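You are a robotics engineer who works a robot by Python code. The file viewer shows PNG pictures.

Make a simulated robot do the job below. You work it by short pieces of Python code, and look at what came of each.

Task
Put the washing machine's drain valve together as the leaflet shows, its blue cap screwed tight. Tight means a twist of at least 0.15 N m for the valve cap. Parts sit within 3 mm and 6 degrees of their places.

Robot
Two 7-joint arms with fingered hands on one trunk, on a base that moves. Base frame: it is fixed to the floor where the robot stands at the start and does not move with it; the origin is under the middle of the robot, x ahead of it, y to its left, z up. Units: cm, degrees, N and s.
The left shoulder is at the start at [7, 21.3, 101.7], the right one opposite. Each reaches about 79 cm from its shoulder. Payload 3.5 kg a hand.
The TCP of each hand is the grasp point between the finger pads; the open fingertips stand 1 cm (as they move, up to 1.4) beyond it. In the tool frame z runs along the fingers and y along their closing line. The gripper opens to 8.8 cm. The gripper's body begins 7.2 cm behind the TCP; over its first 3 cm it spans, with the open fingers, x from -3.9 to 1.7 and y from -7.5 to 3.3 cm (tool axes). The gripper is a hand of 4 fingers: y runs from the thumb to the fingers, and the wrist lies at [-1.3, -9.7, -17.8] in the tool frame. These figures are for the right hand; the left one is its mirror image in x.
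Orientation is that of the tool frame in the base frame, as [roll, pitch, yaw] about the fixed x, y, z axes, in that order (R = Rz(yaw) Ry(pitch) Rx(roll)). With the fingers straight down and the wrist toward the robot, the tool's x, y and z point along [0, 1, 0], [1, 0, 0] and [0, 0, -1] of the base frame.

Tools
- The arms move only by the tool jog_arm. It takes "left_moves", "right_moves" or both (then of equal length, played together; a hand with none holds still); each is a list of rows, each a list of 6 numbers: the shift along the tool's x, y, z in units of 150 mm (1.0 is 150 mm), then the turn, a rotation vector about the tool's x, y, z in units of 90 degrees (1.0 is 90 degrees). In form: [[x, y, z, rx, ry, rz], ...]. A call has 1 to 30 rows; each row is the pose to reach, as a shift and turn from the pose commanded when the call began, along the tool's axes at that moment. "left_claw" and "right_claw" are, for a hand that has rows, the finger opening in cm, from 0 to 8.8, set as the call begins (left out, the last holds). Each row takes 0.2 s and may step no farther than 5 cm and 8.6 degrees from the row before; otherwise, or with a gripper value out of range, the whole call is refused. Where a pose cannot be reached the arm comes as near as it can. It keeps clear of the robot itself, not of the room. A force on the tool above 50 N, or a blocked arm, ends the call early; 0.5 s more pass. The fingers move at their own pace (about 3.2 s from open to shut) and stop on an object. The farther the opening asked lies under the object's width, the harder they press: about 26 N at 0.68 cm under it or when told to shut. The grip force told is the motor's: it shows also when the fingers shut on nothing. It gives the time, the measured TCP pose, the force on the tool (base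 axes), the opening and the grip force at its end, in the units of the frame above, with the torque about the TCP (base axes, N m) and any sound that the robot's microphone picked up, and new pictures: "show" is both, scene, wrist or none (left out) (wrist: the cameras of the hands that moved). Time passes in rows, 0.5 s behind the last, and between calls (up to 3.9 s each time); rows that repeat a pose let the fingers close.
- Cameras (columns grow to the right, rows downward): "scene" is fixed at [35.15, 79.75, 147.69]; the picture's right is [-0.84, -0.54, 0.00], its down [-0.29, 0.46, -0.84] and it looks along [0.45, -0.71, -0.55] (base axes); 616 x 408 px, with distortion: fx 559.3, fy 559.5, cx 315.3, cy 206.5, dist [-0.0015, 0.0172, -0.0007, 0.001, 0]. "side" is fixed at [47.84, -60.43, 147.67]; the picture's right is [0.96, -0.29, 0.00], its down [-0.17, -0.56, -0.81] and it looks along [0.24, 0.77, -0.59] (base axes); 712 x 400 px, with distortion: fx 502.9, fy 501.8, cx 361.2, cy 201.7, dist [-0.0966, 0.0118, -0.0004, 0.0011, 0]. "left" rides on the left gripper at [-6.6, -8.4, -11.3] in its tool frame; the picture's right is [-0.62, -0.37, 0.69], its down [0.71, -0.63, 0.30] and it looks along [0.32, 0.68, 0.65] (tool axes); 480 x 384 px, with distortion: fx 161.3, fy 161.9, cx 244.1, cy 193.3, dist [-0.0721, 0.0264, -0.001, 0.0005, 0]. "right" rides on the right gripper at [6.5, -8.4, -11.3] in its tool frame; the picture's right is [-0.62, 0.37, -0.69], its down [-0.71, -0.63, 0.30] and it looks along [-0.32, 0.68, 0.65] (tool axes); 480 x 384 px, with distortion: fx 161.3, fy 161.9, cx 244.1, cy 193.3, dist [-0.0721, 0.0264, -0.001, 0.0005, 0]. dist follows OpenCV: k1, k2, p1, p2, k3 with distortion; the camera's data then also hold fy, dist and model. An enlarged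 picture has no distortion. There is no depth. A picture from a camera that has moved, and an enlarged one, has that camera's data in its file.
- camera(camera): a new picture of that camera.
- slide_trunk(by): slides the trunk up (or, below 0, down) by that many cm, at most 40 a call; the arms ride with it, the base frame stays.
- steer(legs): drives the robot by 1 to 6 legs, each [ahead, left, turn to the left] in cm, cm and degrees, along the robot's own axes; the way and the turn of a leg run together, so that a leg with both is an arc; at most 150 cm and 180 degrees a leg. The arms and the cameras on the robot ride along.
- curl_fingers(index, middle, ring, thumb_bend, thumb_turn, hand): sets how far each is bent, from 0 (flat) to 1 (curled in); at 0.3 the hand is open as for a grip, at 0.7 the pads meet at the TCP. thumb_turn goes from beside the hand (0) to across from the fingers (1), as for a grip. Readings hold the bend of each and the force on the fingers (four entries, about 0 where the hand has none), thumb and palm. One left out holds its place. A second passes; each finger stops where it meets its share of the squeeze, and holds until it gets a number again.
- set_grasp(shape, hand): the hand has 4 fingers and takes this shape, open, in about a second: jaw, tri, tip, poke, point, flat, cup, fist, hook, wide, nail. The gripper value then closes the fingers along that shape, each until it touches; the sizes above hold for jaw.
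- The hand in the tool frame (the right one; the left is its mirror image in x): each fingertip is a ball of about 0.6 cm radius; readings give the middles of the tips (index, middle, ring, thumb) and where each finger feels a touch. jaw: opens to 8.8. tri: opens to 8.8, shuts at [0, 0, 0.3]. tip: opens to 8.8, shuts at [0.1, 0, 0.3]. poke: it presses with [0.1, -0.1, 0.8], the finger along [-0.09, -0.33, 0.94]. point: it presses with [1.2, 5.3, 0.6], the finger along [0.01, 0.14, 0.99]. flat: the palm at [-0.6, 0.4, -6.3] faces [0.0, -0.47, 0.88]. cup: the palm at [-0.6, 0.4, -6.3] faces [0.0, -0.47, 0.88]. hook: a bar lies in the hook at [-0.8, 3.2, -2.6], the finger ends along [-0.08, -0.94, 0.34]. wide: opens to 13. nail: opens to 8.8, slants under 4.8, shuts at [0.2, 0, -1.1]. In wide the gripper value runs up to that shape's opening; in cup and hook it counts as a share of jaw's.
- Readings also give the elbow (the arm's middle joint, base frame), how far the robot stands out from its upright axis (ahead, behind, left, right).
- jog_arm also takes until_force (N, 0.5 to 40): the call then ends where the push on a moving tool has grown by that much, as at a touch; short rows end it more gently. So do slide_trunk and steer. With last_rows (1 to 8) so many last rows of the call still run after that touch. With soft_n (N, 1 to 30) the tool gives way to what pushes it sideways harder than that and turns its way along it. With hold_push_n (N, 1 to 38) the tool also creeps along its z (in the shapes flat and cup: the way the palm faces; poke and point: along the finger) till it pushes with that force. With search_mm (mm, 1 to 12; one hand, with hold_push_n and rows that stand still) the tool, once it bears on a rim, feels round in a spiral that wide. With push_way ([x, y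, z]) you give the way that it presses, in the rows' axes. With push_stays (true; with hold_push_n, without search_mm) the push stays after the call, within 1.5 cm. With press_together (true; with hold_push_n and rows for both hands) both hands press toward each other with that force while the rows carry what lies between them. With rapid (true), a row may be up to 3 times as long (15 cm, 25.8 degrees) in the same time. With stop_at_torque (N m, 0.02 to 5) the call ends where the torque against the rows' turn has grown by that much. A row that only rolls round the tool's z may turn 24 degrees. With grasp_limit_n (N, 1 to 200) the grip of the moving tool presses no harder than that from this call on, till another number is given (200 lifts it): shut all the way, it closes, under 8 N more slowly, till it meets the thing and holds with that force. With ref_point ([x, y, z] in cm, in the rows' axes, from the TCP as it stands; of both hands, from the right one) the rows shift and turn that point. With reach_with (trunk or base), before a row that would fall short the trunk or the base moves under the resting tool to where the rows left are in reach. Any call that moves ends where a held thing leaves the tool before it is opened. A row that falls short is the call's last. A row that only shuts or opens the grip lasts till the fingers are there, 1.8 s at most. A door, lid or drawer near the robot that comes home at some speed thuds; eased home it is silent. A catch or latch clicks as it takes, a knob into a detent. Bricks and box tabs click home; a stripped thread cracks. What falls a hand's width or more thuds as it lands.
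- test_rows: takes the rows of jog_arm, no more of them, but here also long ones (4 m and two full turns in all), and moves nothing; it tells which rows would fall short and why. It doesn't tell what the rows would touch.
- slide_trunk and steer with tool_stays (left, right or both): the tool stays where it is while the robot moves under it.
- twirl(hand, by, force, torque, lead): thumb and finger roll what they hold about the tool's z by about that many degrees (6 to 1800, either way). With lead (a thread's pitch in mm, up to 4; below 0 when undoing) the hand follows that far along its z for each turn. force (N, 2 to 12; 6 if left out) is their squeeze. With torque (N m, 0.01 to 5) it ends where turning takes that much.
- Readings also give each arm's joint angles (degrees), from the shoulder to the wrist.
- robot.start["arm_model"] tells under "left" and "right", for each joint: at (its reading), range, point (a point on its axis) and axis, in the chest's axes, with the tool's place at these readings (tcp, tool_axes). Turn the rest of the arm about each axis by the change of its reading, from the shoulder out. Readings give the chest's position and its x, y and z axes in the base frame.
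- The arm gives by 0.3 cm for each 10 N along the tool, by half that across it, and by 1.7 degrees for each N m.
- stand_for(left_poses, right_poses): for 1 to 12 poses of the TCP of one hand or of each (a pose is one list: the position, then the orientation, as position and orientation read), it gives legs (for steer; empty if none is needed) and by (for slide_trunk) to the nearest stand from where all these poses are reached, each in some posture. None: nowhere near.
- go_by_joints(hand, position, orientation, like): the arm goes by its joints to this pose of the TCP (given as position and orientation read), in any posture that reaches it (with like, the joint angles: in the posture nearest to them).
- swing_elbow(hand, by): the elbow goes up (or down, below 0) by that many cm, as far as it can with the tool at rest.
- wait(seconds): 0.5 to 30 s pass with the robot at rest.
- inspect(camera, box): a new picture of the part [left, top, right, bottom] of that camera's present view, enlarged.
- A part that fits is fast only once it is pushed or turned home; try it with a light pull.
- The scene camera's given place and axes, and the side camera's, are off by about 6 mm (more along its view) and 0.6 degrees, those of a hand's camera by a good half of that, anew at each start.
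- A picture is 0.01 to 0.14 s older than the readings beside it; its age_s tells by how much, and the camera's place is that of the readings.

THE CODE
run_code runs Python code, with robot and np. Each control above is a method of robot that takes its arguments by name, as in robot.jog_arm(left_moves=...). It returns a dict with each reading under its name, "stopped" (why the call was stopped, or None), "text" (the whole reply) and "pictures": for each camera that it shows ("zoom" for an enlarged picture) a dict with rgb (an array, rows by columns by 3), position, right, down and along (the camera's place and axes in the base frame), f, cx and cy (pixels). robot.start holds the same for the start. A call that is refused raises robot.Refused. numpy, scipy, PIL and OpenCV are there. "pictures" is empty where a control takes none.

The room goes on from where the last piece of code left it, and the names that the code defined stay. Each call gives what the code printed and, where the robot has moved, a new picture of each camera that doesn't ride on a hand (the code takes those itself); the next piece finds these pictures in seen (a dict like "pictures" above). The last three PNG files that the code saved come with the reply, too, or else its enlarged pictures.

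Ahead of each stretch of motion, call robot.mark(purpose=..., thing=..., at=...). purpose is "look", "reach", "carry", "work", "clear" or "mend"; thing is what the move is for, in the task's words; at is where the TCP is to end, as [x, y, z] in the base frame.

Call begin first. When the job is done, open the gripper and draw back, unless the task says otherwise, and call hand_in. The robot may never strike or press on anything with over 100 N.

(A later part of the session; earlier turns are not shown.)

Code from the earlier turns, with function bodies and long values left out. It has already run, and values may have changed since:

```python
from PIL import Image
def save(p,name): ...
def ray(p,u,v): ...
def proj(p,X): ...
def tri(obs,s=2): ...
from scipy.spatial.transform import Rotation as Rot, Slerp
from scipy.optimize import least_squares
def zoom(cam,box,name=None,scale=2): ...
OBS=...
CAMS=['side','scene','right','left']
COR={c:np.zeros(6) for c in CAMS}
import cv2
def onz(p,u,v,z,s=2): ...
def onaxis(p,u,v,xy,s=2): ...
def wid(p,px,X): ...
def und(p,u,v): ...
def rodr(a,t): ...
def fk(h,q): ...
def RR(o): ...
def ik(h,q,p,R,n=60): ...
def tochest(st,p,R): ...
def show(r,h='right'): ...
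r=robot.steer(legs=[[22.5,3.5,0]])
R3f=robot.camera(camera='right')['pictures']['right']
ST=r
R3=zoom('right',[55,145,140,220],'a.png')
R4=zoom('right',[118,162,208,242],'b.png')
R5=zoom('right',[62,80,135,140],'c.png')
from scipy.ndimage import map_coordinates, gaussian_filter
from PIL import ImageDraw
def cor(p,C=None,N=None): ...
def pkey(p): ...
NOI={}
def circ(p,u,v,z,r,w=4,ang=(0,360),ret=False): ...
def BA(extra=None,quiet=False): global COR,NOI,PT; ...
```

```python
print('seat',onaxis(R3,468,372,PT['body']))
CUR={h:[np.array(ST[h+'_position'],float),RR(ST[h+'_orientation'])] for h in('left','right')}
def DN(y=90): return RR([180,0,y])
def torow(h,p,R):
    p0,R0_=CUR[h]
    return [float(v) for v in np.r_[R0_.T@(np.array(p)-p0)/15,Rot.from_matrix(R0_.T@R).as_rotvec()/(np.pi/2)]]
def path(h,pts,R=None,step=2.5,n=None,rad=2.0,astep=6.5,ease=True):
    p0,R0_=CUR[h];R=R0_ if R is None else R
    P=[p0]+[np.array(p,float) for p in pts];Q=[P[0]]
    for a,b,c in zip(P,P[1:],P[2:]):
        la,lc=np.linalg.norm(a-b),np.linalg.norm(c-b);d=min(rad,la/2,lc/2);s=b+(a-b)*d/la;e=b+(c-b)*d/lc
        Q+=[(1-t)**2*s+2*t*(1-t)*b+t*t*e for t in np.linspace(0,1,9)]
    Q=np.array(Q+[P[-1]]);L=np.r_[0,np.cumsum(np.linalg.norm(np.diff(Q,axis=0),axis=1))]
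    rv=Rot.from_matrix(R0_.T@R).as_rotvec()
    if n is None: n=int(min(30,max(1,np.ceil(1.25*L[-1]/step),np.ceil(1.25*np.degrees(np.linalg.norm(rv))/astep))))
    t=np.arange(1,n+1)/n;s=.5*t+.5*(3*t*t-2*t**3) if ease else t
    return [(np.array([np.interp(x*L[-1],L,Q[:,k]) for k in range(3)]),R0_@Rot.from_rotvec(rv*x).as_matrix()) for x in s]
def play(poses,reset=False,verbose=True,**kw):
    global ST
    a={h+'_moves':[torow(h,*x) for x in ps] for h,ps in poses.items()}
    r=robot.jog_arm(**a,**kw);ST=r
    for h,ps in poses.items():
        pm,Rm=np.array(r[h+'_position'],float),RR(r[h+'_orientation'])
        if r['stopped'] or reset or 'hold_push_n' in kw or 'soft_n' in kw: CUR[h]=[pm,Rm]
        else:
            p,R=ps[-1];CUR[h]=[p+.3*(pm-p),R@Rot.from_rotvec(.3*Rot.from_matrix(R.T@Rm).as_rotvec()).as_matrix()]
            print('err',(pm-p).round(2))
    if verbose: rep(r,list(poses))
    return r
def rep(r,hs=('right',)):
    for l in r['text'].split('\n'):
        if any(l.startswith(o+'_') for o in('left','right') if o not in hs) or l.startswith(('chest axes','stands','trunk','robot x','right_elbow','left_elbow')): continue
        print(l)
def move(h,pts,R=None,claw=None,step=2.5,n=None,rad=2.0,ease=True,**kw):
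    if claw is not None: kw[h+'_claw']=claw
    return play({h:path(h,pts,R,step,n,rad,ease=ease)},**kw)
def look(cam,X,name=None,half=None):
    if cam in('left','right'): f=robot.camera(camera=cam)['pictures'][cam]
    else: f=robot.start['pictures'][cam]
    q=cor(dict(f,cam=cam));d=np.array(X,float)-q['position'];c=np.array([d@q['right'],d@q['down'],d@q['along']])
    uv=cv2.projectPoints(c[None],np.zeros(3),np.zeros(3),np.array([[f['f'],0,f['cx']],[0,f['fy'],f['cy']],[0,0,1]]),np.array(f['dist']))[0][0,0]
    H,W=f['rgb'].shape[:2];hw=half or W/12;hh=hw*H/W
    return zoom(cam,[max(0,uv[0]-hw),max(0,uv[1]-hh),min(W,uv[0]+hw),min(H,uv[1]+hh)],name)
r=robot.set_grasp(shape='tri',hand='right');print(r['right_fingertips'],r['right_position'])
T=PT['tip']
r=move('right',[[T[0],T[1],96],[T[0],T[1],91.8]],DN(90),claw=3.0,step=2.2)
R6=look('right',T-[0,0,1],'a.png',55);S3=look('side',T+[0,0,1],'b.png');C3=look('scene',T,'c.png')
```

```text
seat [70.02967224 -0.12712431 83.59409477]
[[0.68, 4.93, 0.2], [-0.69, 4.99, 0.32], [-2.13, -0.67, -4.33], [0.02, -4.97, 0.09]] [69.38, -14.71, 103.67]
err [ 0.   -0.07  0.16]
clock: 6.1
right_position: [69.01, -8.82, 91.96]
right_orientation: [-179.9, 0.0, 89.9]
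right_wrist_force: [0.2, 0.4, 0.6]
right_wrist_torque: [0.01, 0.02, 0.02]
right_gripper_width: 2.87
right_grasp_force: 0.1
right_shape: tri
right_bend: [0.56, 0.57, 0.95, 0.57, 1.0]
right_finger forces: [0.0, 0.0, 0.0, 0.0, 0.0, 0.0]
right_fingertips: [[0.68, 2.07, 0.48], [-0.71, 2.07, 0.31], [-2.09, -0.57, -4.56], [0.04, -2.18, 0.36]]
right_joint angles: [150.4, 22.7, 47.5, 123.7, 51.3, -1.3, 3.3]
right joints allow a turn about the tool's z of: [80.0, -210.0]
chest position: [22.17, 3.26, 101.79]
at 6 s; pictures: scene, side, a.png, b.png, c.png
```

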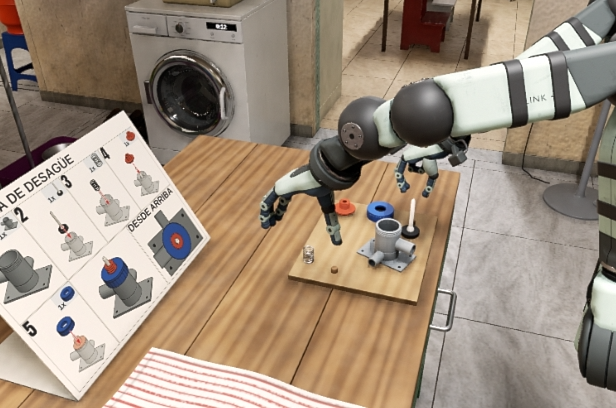

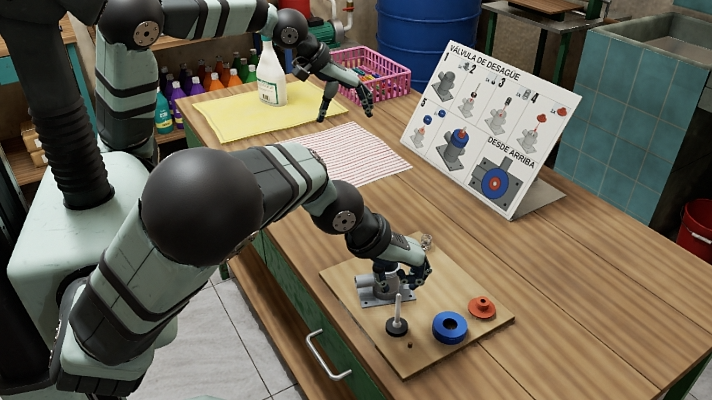

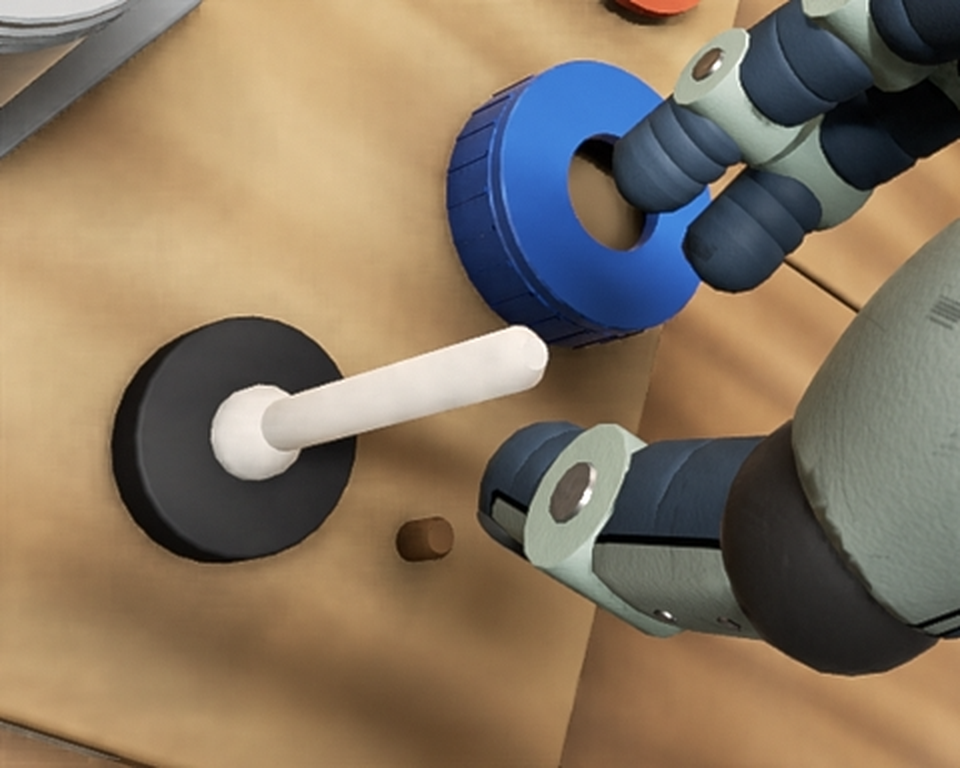

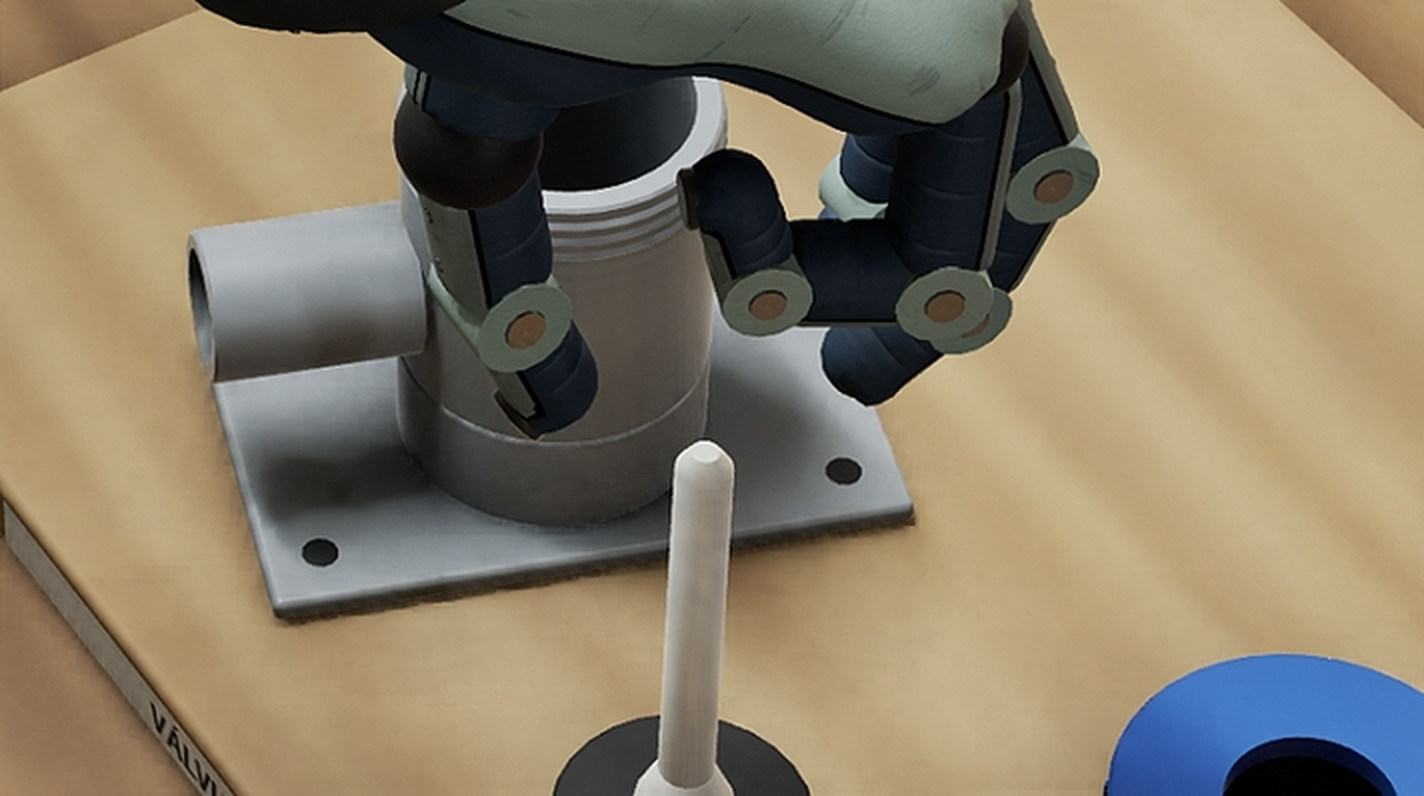

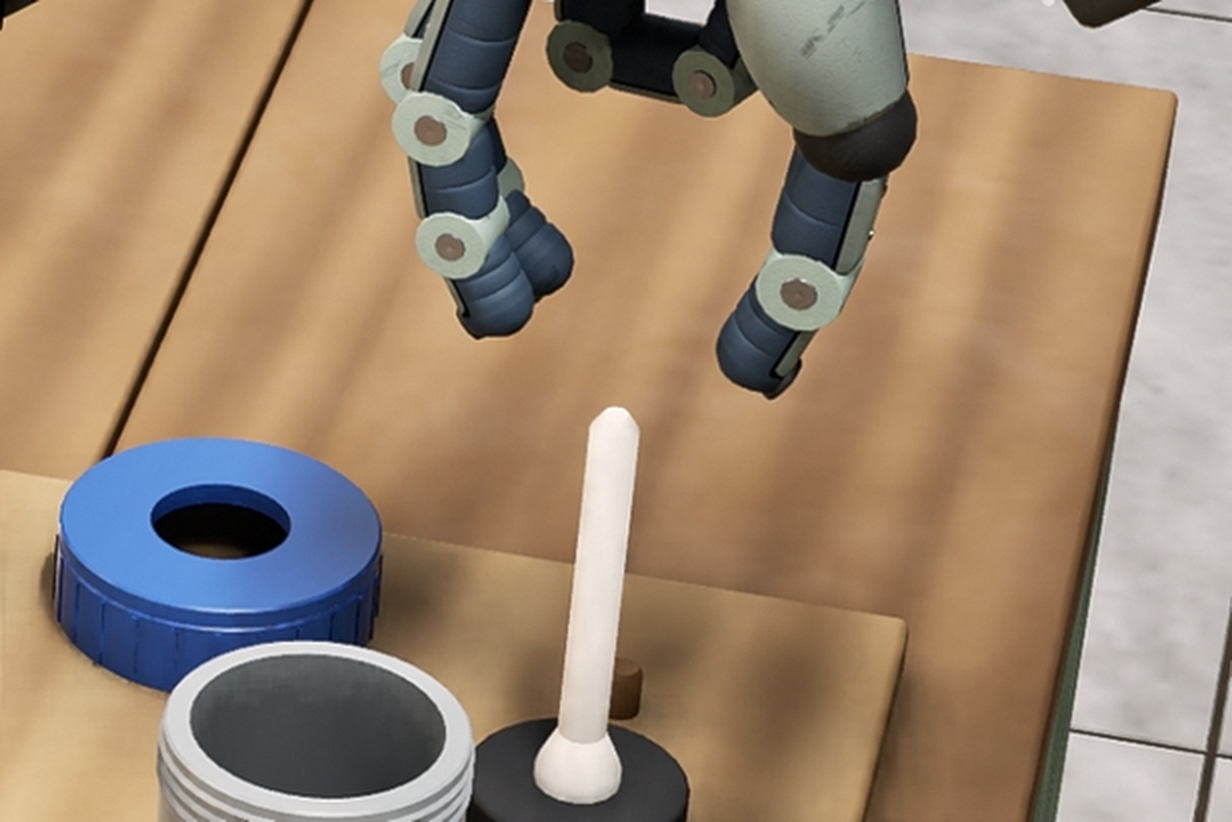

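```python
OBS['tip'].append((R6,534,354));OBS['peg2'].append((R6,438,535));OBS['cap'].append(circ(R6,614,191,PT['cap'][2],1.24,3))
BA()
def tipsW(r,h='right'): return np.array(r[h+'_position'])+np.array(r[h+'_fingertips'])@RR(r[h+'_orientation']).T
def over(p,name,balls=(),circles=(),rad=.6):
    q=cor(p);im=Image.fromarray(p['rgb']);im=im.resize((im.width*2,im.height*2),Image.LANCZOS);d=ImageDraw.Draw(im);th=np.linspace(0,2*np.pi,60)
    for X in balls:
        v=X-q['position'];v/=np.linalg.norm(v);a=np.cross(v,[0,0,1.]);a/=np.linalg.norm(a);b=np.cross(v,a)
        d.line([tuple(x) for x in proj(q,X+rad*(np.outer(np.cos(th),a)+np.outer(np.sin(th),b)))*2+.5],fill='yellow');print(p['cam'],(proj(q,X)*2+.5).round())
    for X,r_ in circles:
        d.line([tuple(x) for x in proj(q,np.array(X)+r_*np.c_[np.cos(th),np.sin(th),0*th])*2+.5],fill='lime')
    im.save(name)
ST1=ST
for p,n in((R6,'a.png'),(S3,'b.png'),(C3,'c.png')): over(p,n,tipsW(ST),[(PT['tip']-[0,0,7.37],1.88),(PT['tip'],.2)])
```

```text
circ right (614, 191) [614.6 191.5] [ 77.23 -11.6   83.08] 1.224 mad 0.006
rms 0.55
side [-0.32  0.09  0.14  0.28 -0.29  0.02]
scene [-0.12 -0.02  0.58  0.35 -0.09 -0.02]
right [-0.05 -0.   -0.16  0.17 -0.02  0.06]
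left [-0.04 -0.1   0.01  0.06  0.03 -0.08]
left [ 39.9   17.61 114.95] [-0.   -0.01  0.    0.01  0.   -0.01]
right [ 39.17 -11.36 114.96] [-0.02  0.04 -0.03 -0.02 -0.06  0.05]
right [ 60.6   -2.12 103.18] [ 0.02  0.03 -0.02 -0.02  0.02 -0.01]
right [ 60.91  -8.19 114.83] [-0.01 -0.07  0.05  0.06  0.03 -0.03]
body [70.11 -0.13 88.08] [0.19 0.15 0.19] [0.2, 0.7, 0.8, 0.8, 0.4]
tip [69.08 -8.77 89.58] [0.19 0.16 0.19] [0.1, 1.1, 1.2, 1.6, 0.3, 0.7]
cap [ 77.32 -11.74  82.98] [0.21 0.17 0.21] [0.3, 0.3, 0.7, 0.4, 1.0, 0.3]
red [84.63 -9.23 83.58] [0.22 0.17 0.21] [0.4, 0.2, 0.4, 0.3, 0.5, 0.9]
spring [81.82  9.23 83.83] [0.21 0.16 0.21] [1.0, 2.9, 0.4, 1.2]
peg1 [76.    9.47 81.97] [0.2  0.16 0.21] [1.7, 1.3, 3.1, 1.3]
peg2 [ 69.93 -12.7   81.97] [0.19 0.16 0.21] [0.2, 0.7, 0.6, 1.7, 1.8, 1.2]
cFL [82.76 14.76 80.98] [0.22 0.17 0.22] [0.3, 0.5, 0.6, 0.8]
cFR [ 89.76 -12.05  80.98] [0.24 0.18 0.22] [0.2, 1.0, 1.1]
hA [66.21  2.33 81.51] [0.19 0.15 0.21] [0.3, 0.4, 0.6]
hB [65.83 -1.85 81.52] [0.19 0.15 0.2 ] [0.8, 1.2, 0.4, 0.1, 0.9]
hC [73.96 -2.59 81.51] [0.2  0.16 0.21] [0.8, 0.1, 0.1, 0.5, 0.9]
hD [74.35  1.59 81.5 ] [0.2  0.16 0.21] [0.6, 0.9, 0.2, 0.0]
right [666. 171.]
right [744. 243.]
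right [1108.  428.]
right [554. 489.]
side [834. 287.]
side [873. 350.]
side [739. 191.]
side [550. 380.]
scene [498. 295.]
scene [535. 249.]
scene [750.  -6.]
scene [759. 345.]
at 6 s; pictures: a.png, b.png, c.png
```

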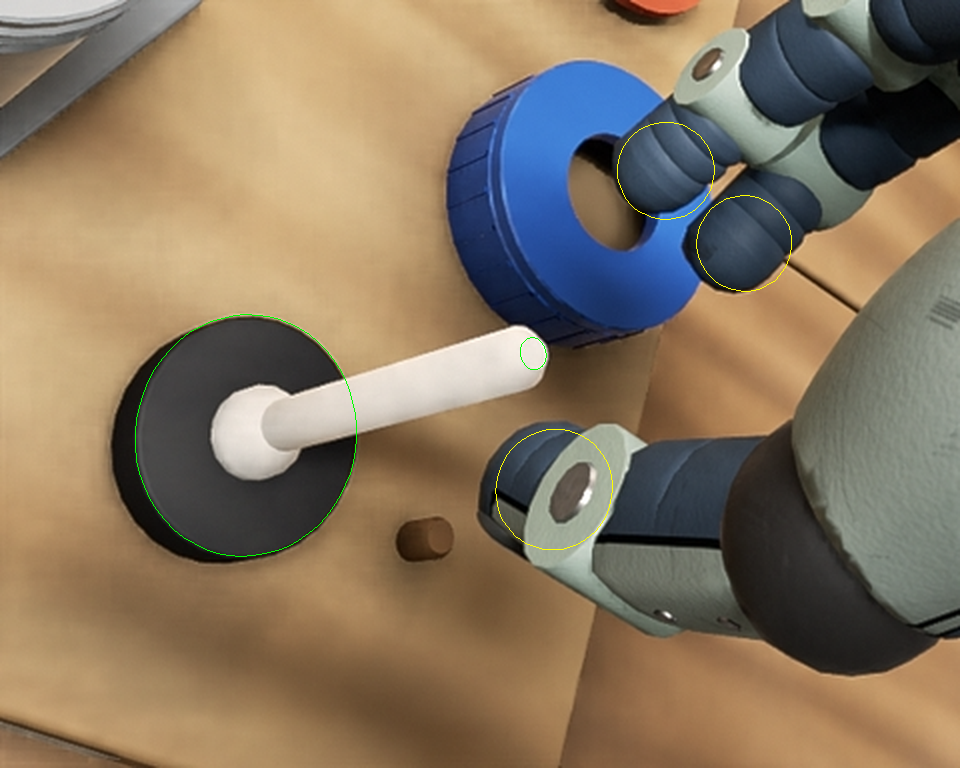

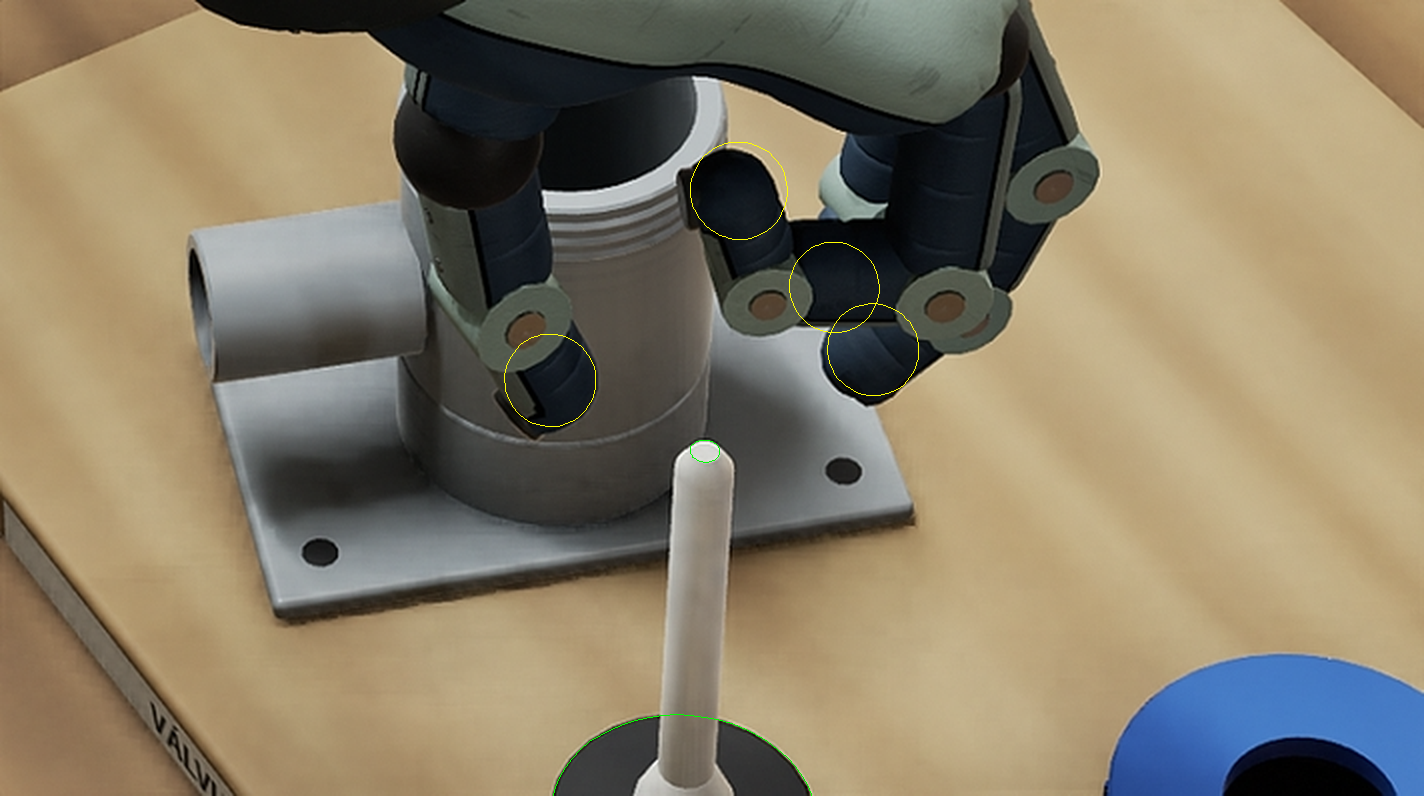

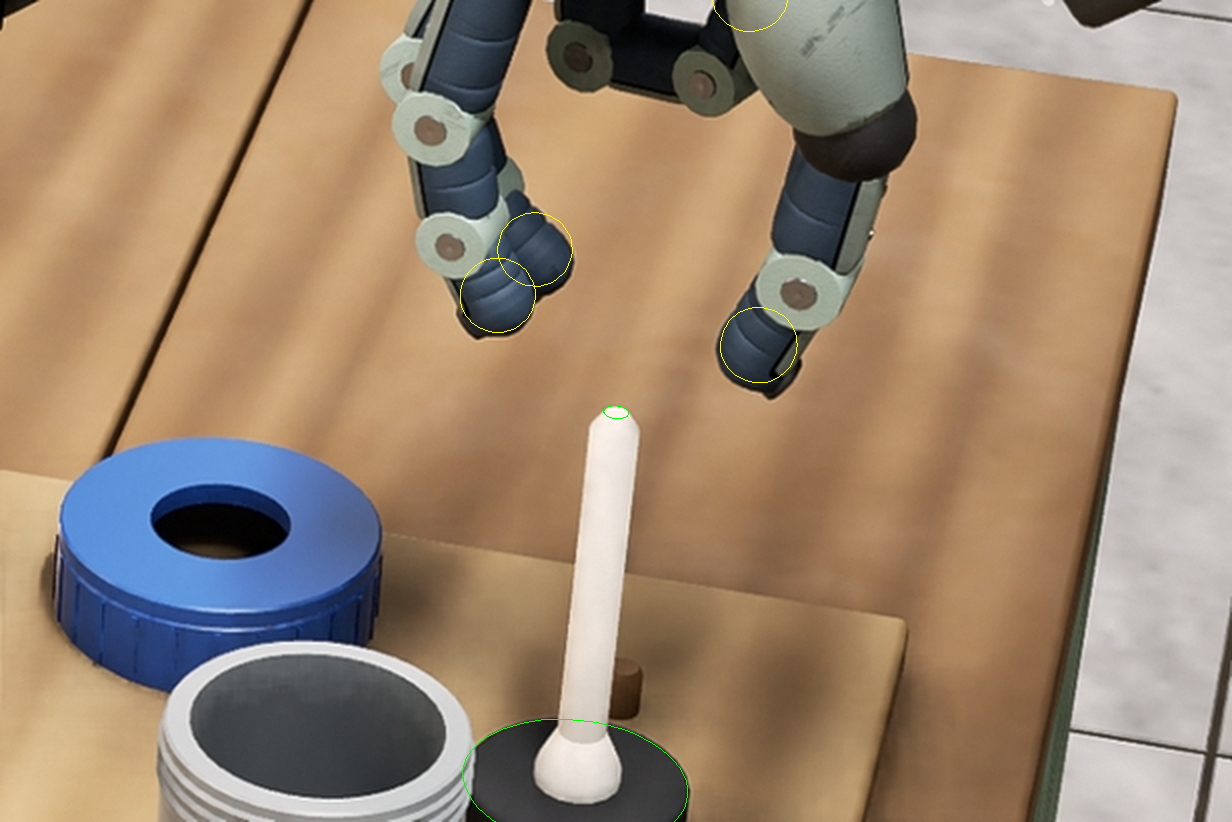

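```python
r=move('right',[[68.98,-8.75,87.95]],DN(90),claw=2.0,step=1.2,verbose=False)
print(r['right_position'],r['right_fingertips'])
def hold(h,n,**kw): return play({h:[tuple(CUR[h])]*n},**kw)
r=hold('right',5,right_claw=0,grasp_limit_n=6)
T=PT['tip']
R7=look('right',T-[0,0,4],'a.png',55);S4=look('side',T-[0,0,4],'b.png');C4=look('scene',T-[0,0,3],'c.png')
```

```text
err [ 0.12 -0.02  0.08]
[69.1, -8.77, 88.03] [[0.72, 1.63, 0.3], [-0.68, 1.57, 0.26], [-2.09, -0.59, -4.63], [0.02, -1.76, 0.28]]
err [ 0.07 -0.    0.08]
clock: 9.7
right_position: [69.09, -8.76, 88.05]
right_orientation: [-179.9, 0.0, 89.9]
right_wrist_force: [0.3, -0.4, 0.8]
right_mean force: [-0.1, 0.03, 0.13]
right_wrist_torque: [0.02, -0.04, -0.03]
right_gripper_width: 0.03
right_grasp_force: 4.2
right_shape: tri
right_bend: [0.68, 0.7, 0.99, 0.7, 1.0]
right_finger forces: [2.6, 2.8, 0.0, 0.1, 4.5, 0.0]
right_fingertips: [[0.69, 0.87, 0.27], [-0.85, 0.64, 0.31], [-2.1, -0.45, -5.23], [0.06, -0.36, 0.29]]
right_touch: [[0.37, 0.74, 0.29], [-0.23, 0.53, 0.35], -, [0.05, -0.01, 0.28]]
right_joint angles: [145.5, 21.3, 45.3, 125.6, 49.4, 5.8, 5.3]
right joints allow a turn about the tool's z of: [90.0, -210.0]
chest position: [22.25, 3.39, 101.79]
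at 10 s; pictures: scene, side, a.png, b.png, c.png
```

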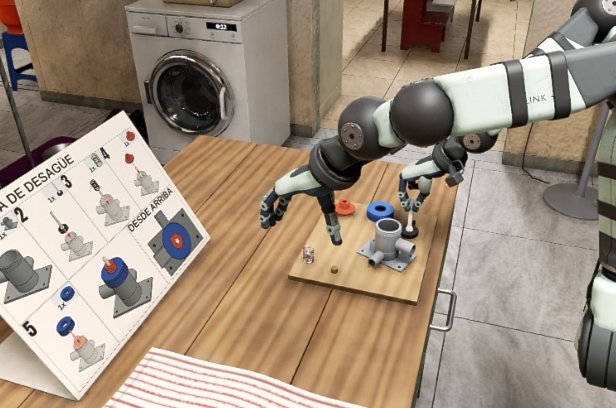

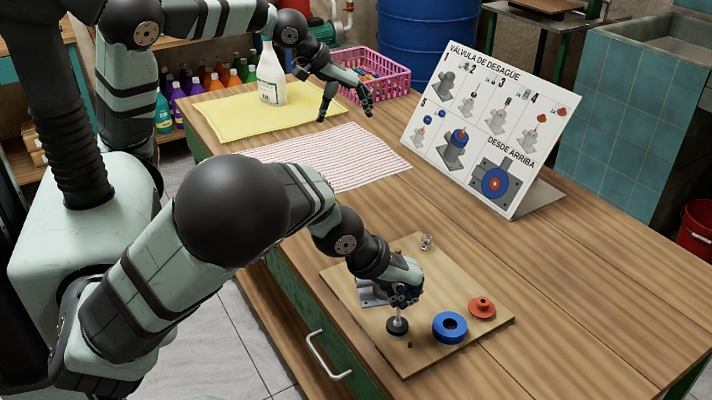

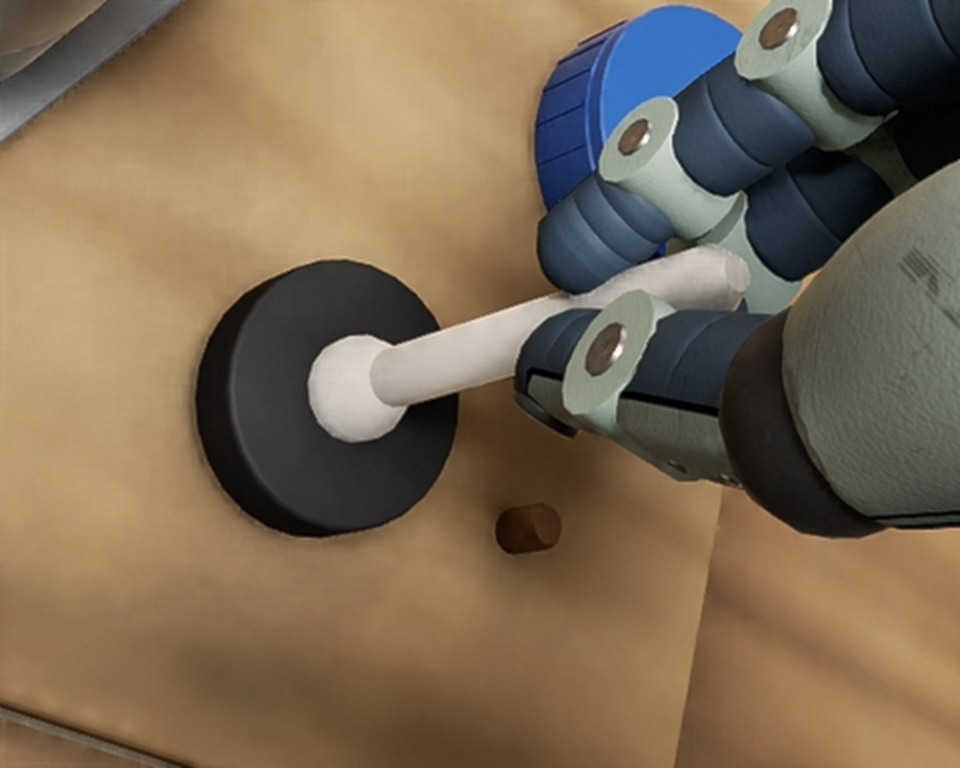

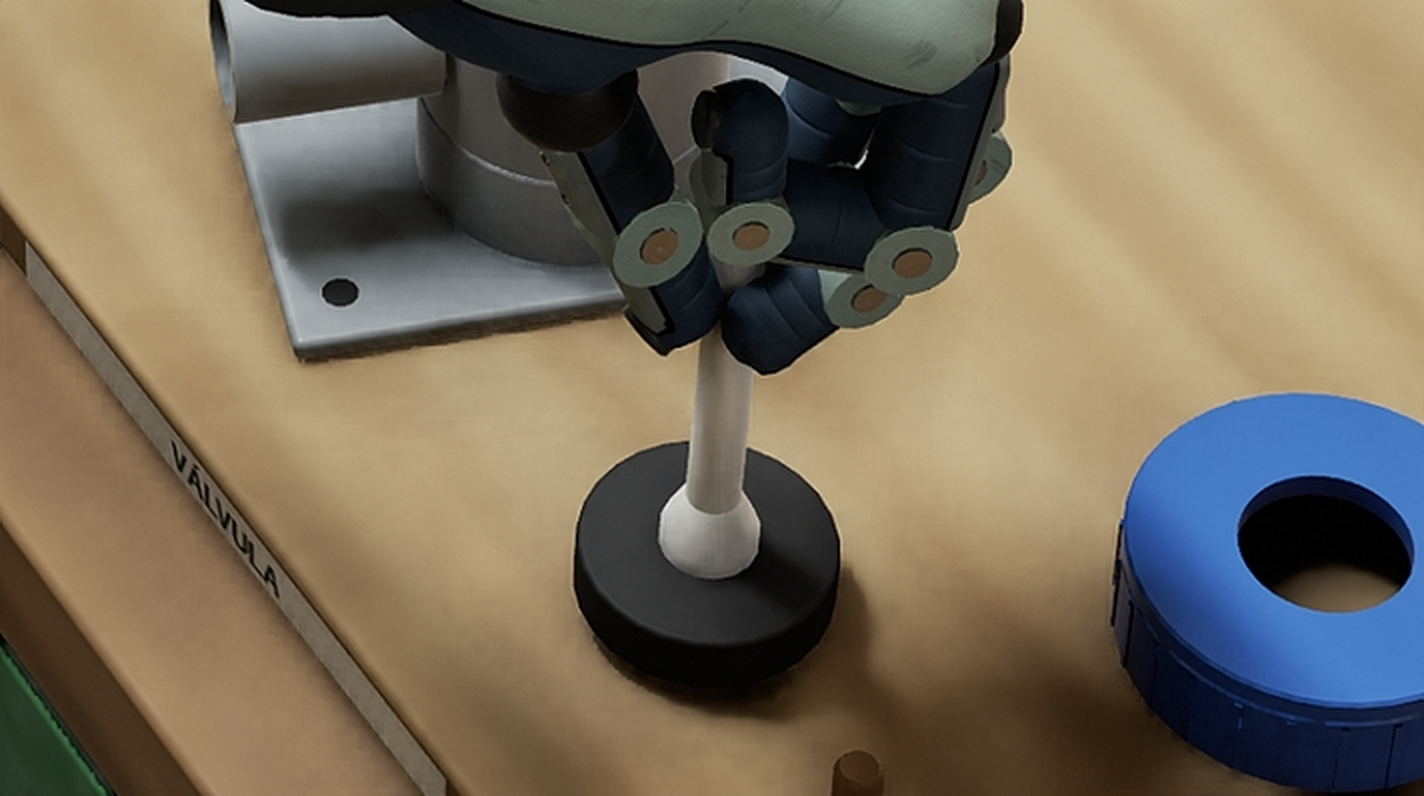

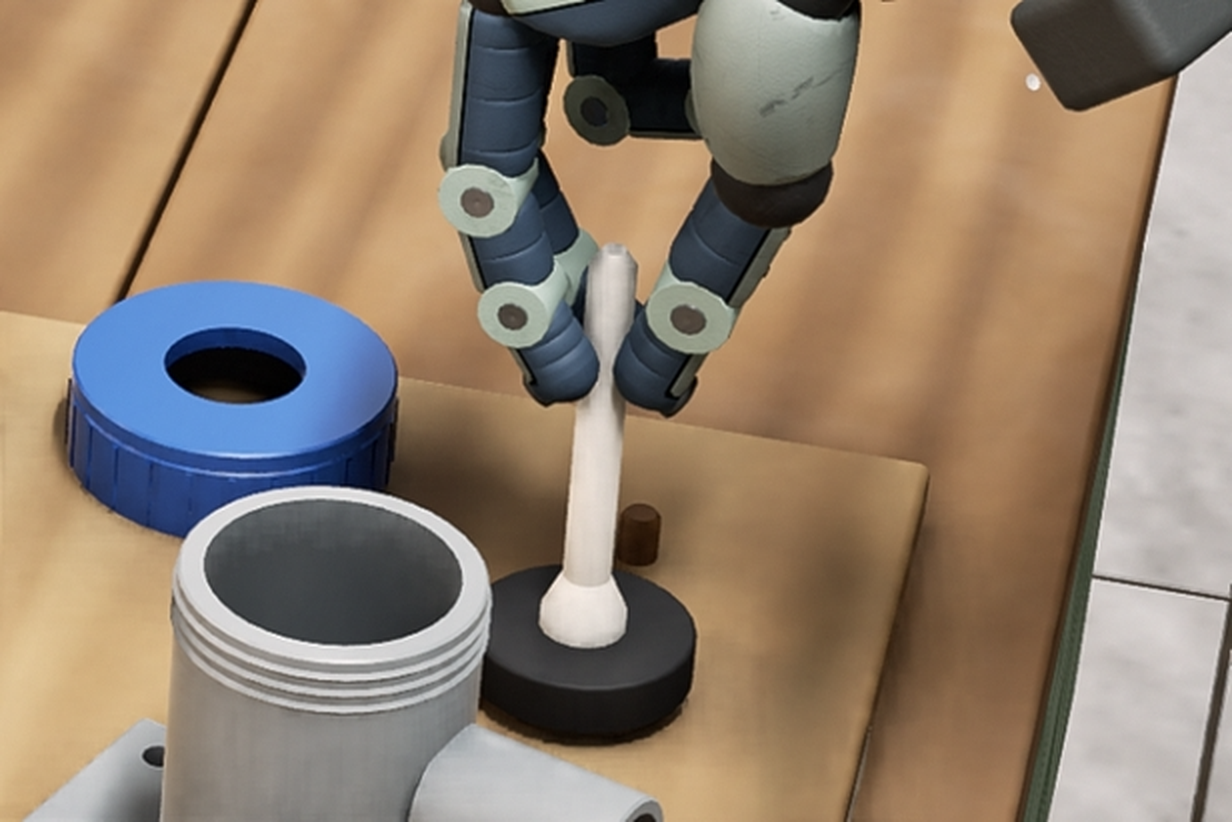

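```python
B=PT['body'].copy()
robot.mark(purpose='carry',thing='valve plunger',at=[69.7,-0.15,90.5])
p=CUR['right'][0]
r=move('right',[[p[0],p[1],97.2],[69.68,-0.17,97.2],[69.68,-0.17,95.8]],DN(90),step=1.8,rad=3)
R8=look('right',B+[0,0,3.5],'a.png',55);S5=look('side',B+[0,0,3],'b.png');C5=look('scene',B+[0,0,4],'c.png')
```

```text
err [-0.1  -0.01 -0.07]
clock: 12.9
right_position: [69.58, -0.18, 95.73]
right_orientation: [-179.9, 0.0, 89.9]
right_wrist_force: [0.0, -0.7, -0.2]
right_wrist_torque: [0.02, 0.02, -0.02]
right_gripper_width: 0.03
right_grasp_force: 2.8
right_shape: tri
right_bend: [0.7, 0.71, 0.99, 0.7, 1.0]
right_finger forces: [0.0, 0.1, 0.0, 0.0, 0.1, 0.0]
right_fingertips: [[0.67, 0.58, 0.3], [-0.8, 0.39, 0.34], [-2.1, -0.45, -5.23], [0.14, -0.13, 0.22]]
right_joint angles: [151.2, 8.4, 55.0, 111.3, 53.0, -11.8, 9.4]
right joints allow a turn about the tool's z of: [50.0, -220.0]
chest position: [22.23, 3.43, 101.77]
heard: thud
at 13 s; pictures: scene, side, a.png, b.png, c.png
```

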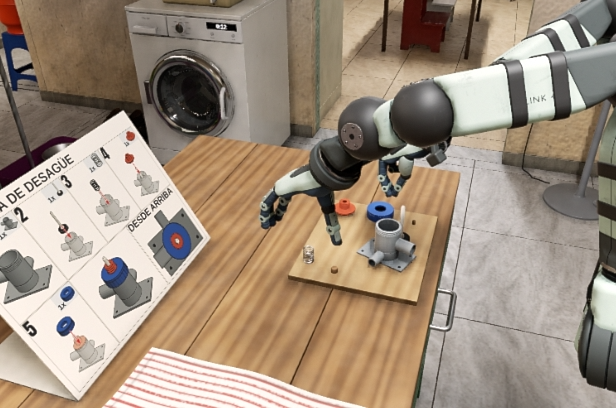

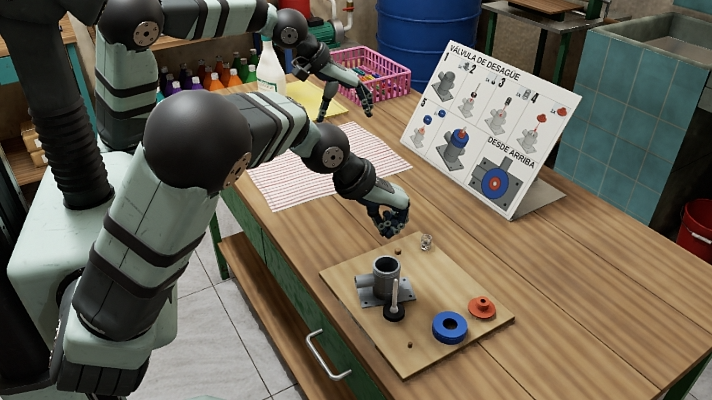

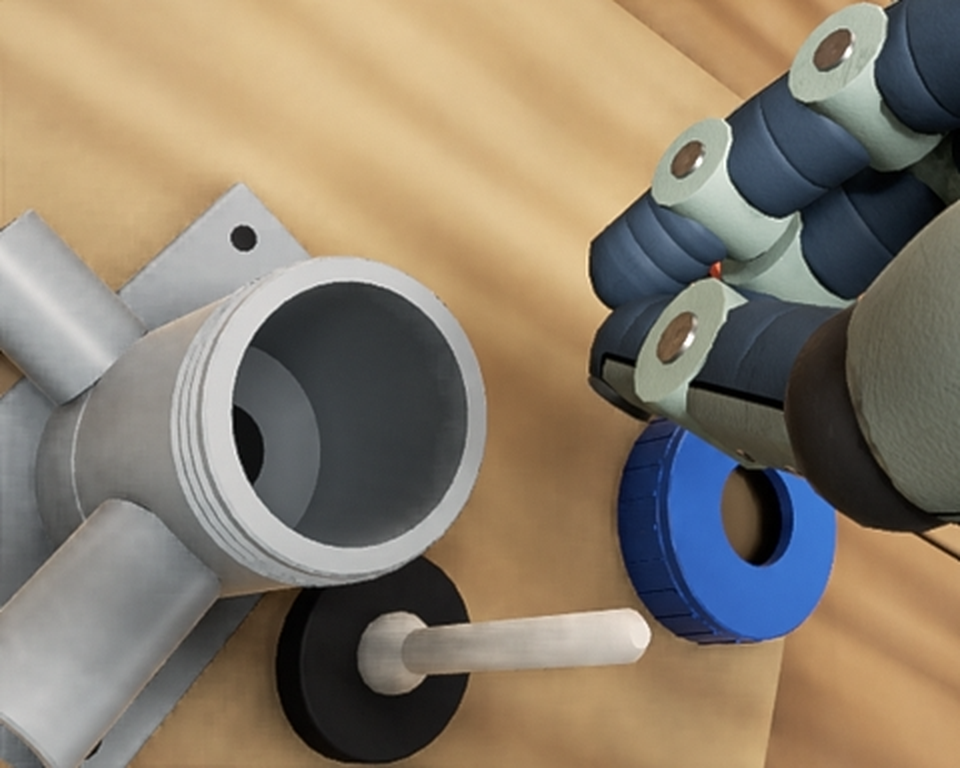

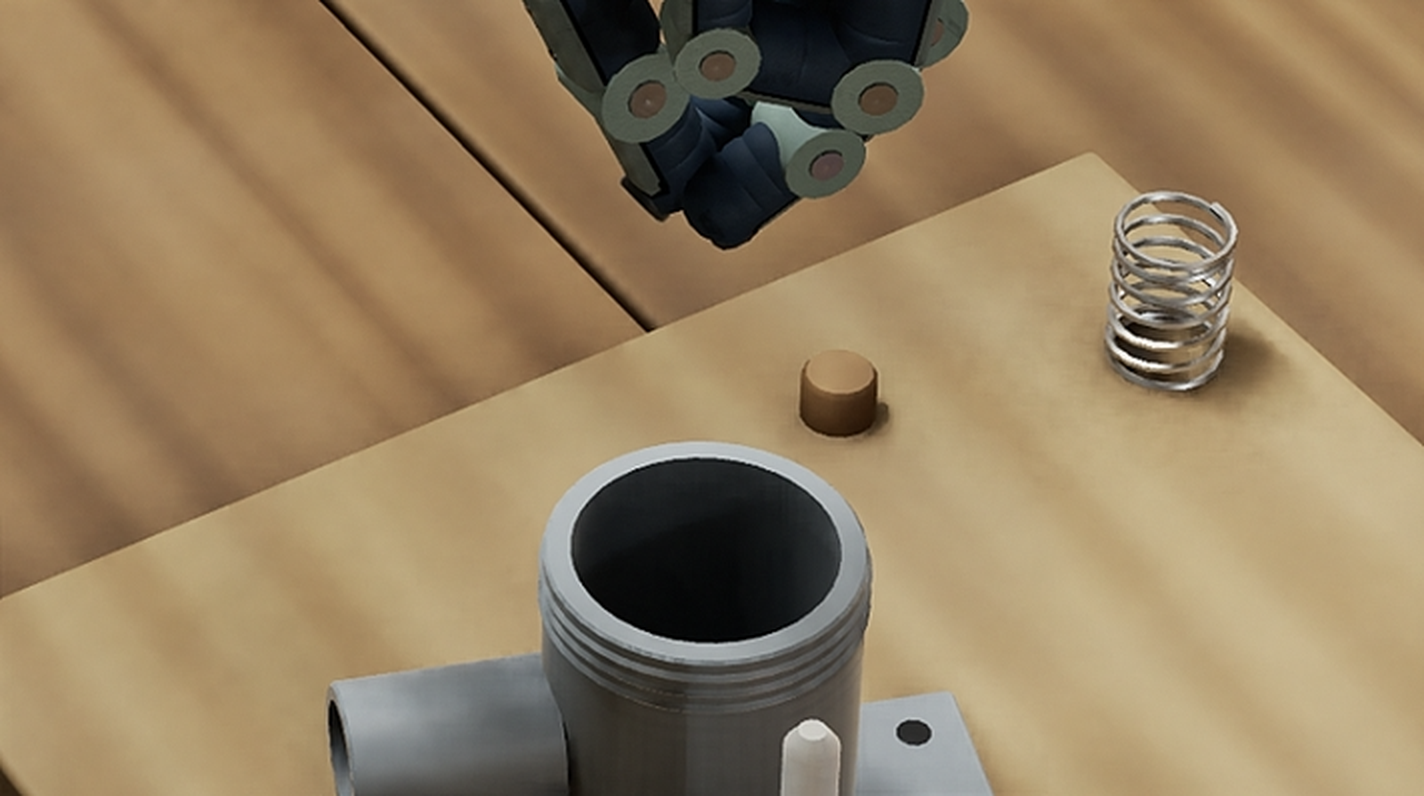

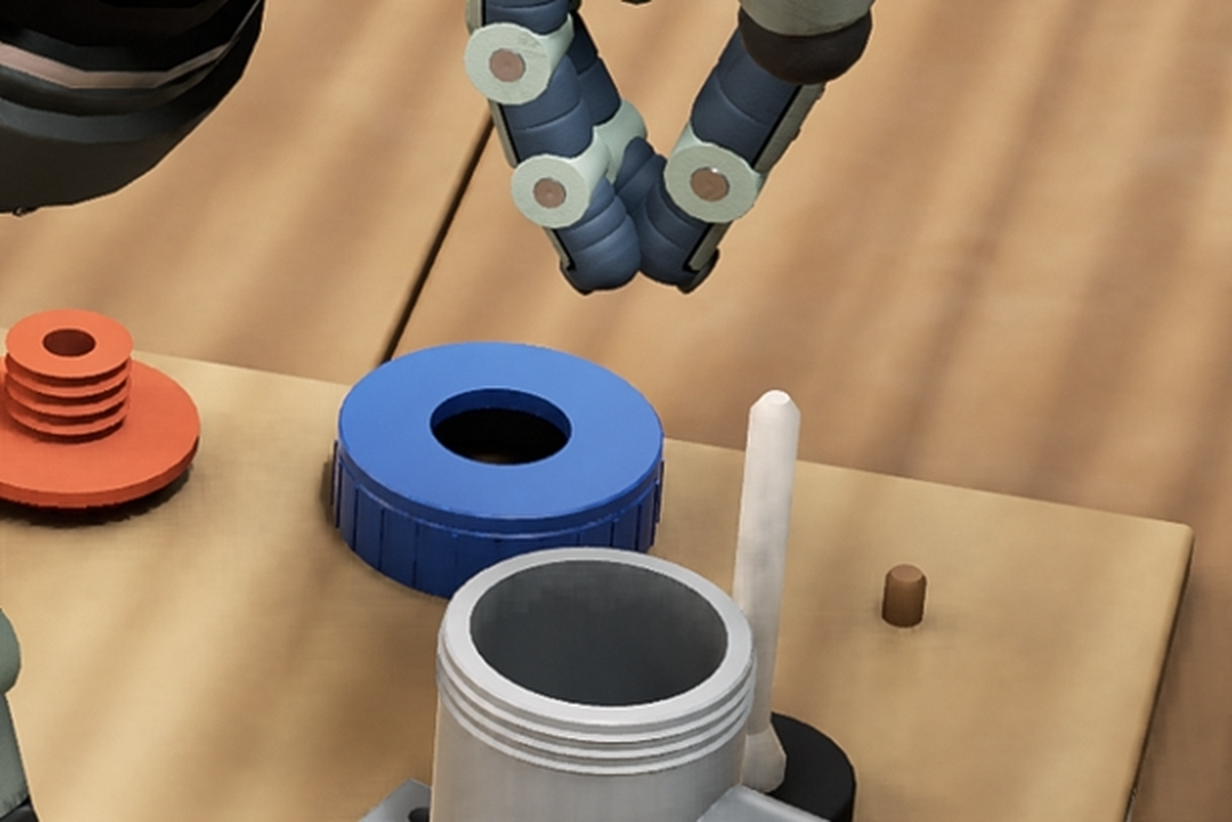

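```python
def tric(obs): return tri([(cor(p),u,v) for p,u,v in obs])
circ(S5,707,549,PT['body'][2],2.0);circ(C5,599,632,PT['body'][2],2.0)
OBS['body'].append(circ(R8,352,414,PT['body'][2],2.0,5));OBS['hD'].append((R8,243.5,238))
OBS['tip2']=[(R8,639,635),(S5,812,731),(C5,775,397)]
FT=[(ST1,0,R6,660,167),(ST1,1,R6,737,244),(ST1,3,R6,546,486),(ST1,1,S3,871,353),(ST1,3,S3,549,381),(ST1,2,S3,738,196),(ST1,0,C3,495,297),(ST1,1,C3,535,254),(ST1,3,C3,758,349)]
def extra(C,N,X):
    r=[]
    for st,i,p,u,v in FT:
        q=cor(p,C,{});r+=list((proj(q,tipsW(st)[i])*2+.5-[u,v])/(6 if p['cam']=='right' else 8))
    return r
BA(extra)
T=PT['tip2'];print(T)
robot.mark(purpose='mend',thing='valve plunger',at=[round(T[0],1),round(T[1],1),88.0])
r=robot.set_grasp(shape='tip',hand='right');print(r['right_fingertips'])
r=move('right',[[T[0]+.08,T[1]-.08,94],[T[0]+.08,T[1]-.08,91.3]],DN(90),claw=2.0,n=10)
R9=look('right',T-[0,0,2],'a.png',55);S6=look('side',T-[0,0,4],'b.png');C6=look('scene',T,'c.png')
```

```text
circ side (707, 549) [705.7 547.9] [70.11 -0.14 88.08] 1.984 mad 0.003
  circ scene (599, 632) [598.2 631.5] [70.1  -0.11 88.08] 1.98 mad 0.003
  circ right (352, 414) [356.9 409.9] [ 7.020e+01 -6.000e-02  8.808e+01] 1.982 mad 0.003
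rms 0.53
side [-0.29  0.04 -0.03  0.28 -0.3   0.04]
scene [-0.1  -0.07  0.46  0.36 -0.1   0.01]
right [ 0.04  0.04 -0.22  0.17 -0.01  0.07]
left [-0.07 -0.12 -0.07  0.08  0.03 -0.09]
left [ 39.9   17.61 114.95] [-0.01 -0.01 -0.    0.01  0.   -0.01]
right [ 39.17 -11.36 114.96] [-0.02  0.02 -0.04 -0.01 -0.07  0.06]
right [ 60.6   -2.12 103.18] [ 0.01 -0.   -0.01 -0.01  0.02 -0.01]
right [ 60.91  -8.19 114.83] [-0.   -0.11  0.05  0.07  0.03 -0.03]
right [ 61.29   6.53 106.97] [-0.01  0.05  0.   -0.02  0.   -0.01]
body [70.12 -0.17 88.15] [0.05 0.05 0.06] [0.4, 1.1, 0.8, 0.8, 0.6, 0.5]
tip [69.09 -8.82 89.66] [0.04 0.05 0.05] [0.2, 0.9, 1.1, 1.5, 0.3, 0.8]
cap [ 77.33 -11.79  83.05] [0.06 0.05 0.07] [0.3, 0.2, 0.7, 0.4, 0.9, 0.3]
red [84.65 -9.28 83.65] [0.07 0.06 0.07] [0.3, 0.2, 0.4, 0.3, 0.5, 0.8]
spring [81.84  9.2  83.91] [0.07 0.07 0.08] [1.0, 2.8, 0.4, 1.2]
peg1 [76.01  9.44 82.04] [0.06 0.07 0.07] [1.8, 1.4, 3.1, 1.4]
peg2 [ 69.93 -12.76  82.04] [0.05 0.05 0.07] [0.1, 0.6, 0.7, 1.8, 1.8, 1.1]
cFL [82.78 14.74 81.05] [0.08 0.08 0.08] [0.4, 0.5, 0.6, 0.8]
cFR [ 89.79 -12.1   81.05] [0.09 0.07 0.08] [0.2, 1.0, 1.1]
hA [66.21  2.29 81.58] [0.05 0.06 0.07] [0.2, 0.3, 0.6]
hB [65.83 -1.89 81.58] [0.05 0.05 0.07] [0.7, 1.2, 0.4, 0.2, 0.8]
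hC [73.97 -2.63 81.58] [0.06 0.05 0.07] [0.8, 0.1, 0.1, 0.5, 0.8]
hD [74.36  1.55 81.57] [0.06 0.06 0.07] [0.6, 0.8, 0.3, 0.1, 0.4]
tip2 [69.76 -5.57 89.62] [0.05 0.05 0.06] [0.3, 0.6, 1.0]
[69.76151129 -5.57002231 89.61551276]
[[0.07, 4.69, 0.27], [-0.68, -0.47, -3.79], [-2.11, -0.64, -4.71], [-0.01, -4.5, 0.26]]
err [ 0.03 -0.01 -0.04]
clock: 16.4
right_position: [69.87, -5.66, 91.26]
right_orientation: [-179.9, 0.0, 89.9]
right_wrist_force: [-0.1, -0.3, -0.5]
right_wrist_torque: [-0.01, -0.02, -0.01]
right_gripper_width: 1.89
right_grasp_force: 0.1
right_shape: tip
right_bend: [0.6, 0.93, 0.95, 0.6, 1.0]
right_finger forces: [0.1, 0.0, 0.0, 0.1, 0.0, 0.0]
right_fingertips: [[0.02, 1.46, 0.47], [-0.71, -0.23, -3.91], [-2.11, -0.64, -4.71], [-0.01, -1.84, 0.18]]
right_joint angles: [147.6, 16.6, 49.5, 119.8, 51.0, -1.5, 6.6]
right joints allow a turn about the tool's z of: [70.0, -220.0]
chest position: [22.25, 3.4, 101.8]
at 16 s; pictures: scene, side, a.png, b.png, c.png
```

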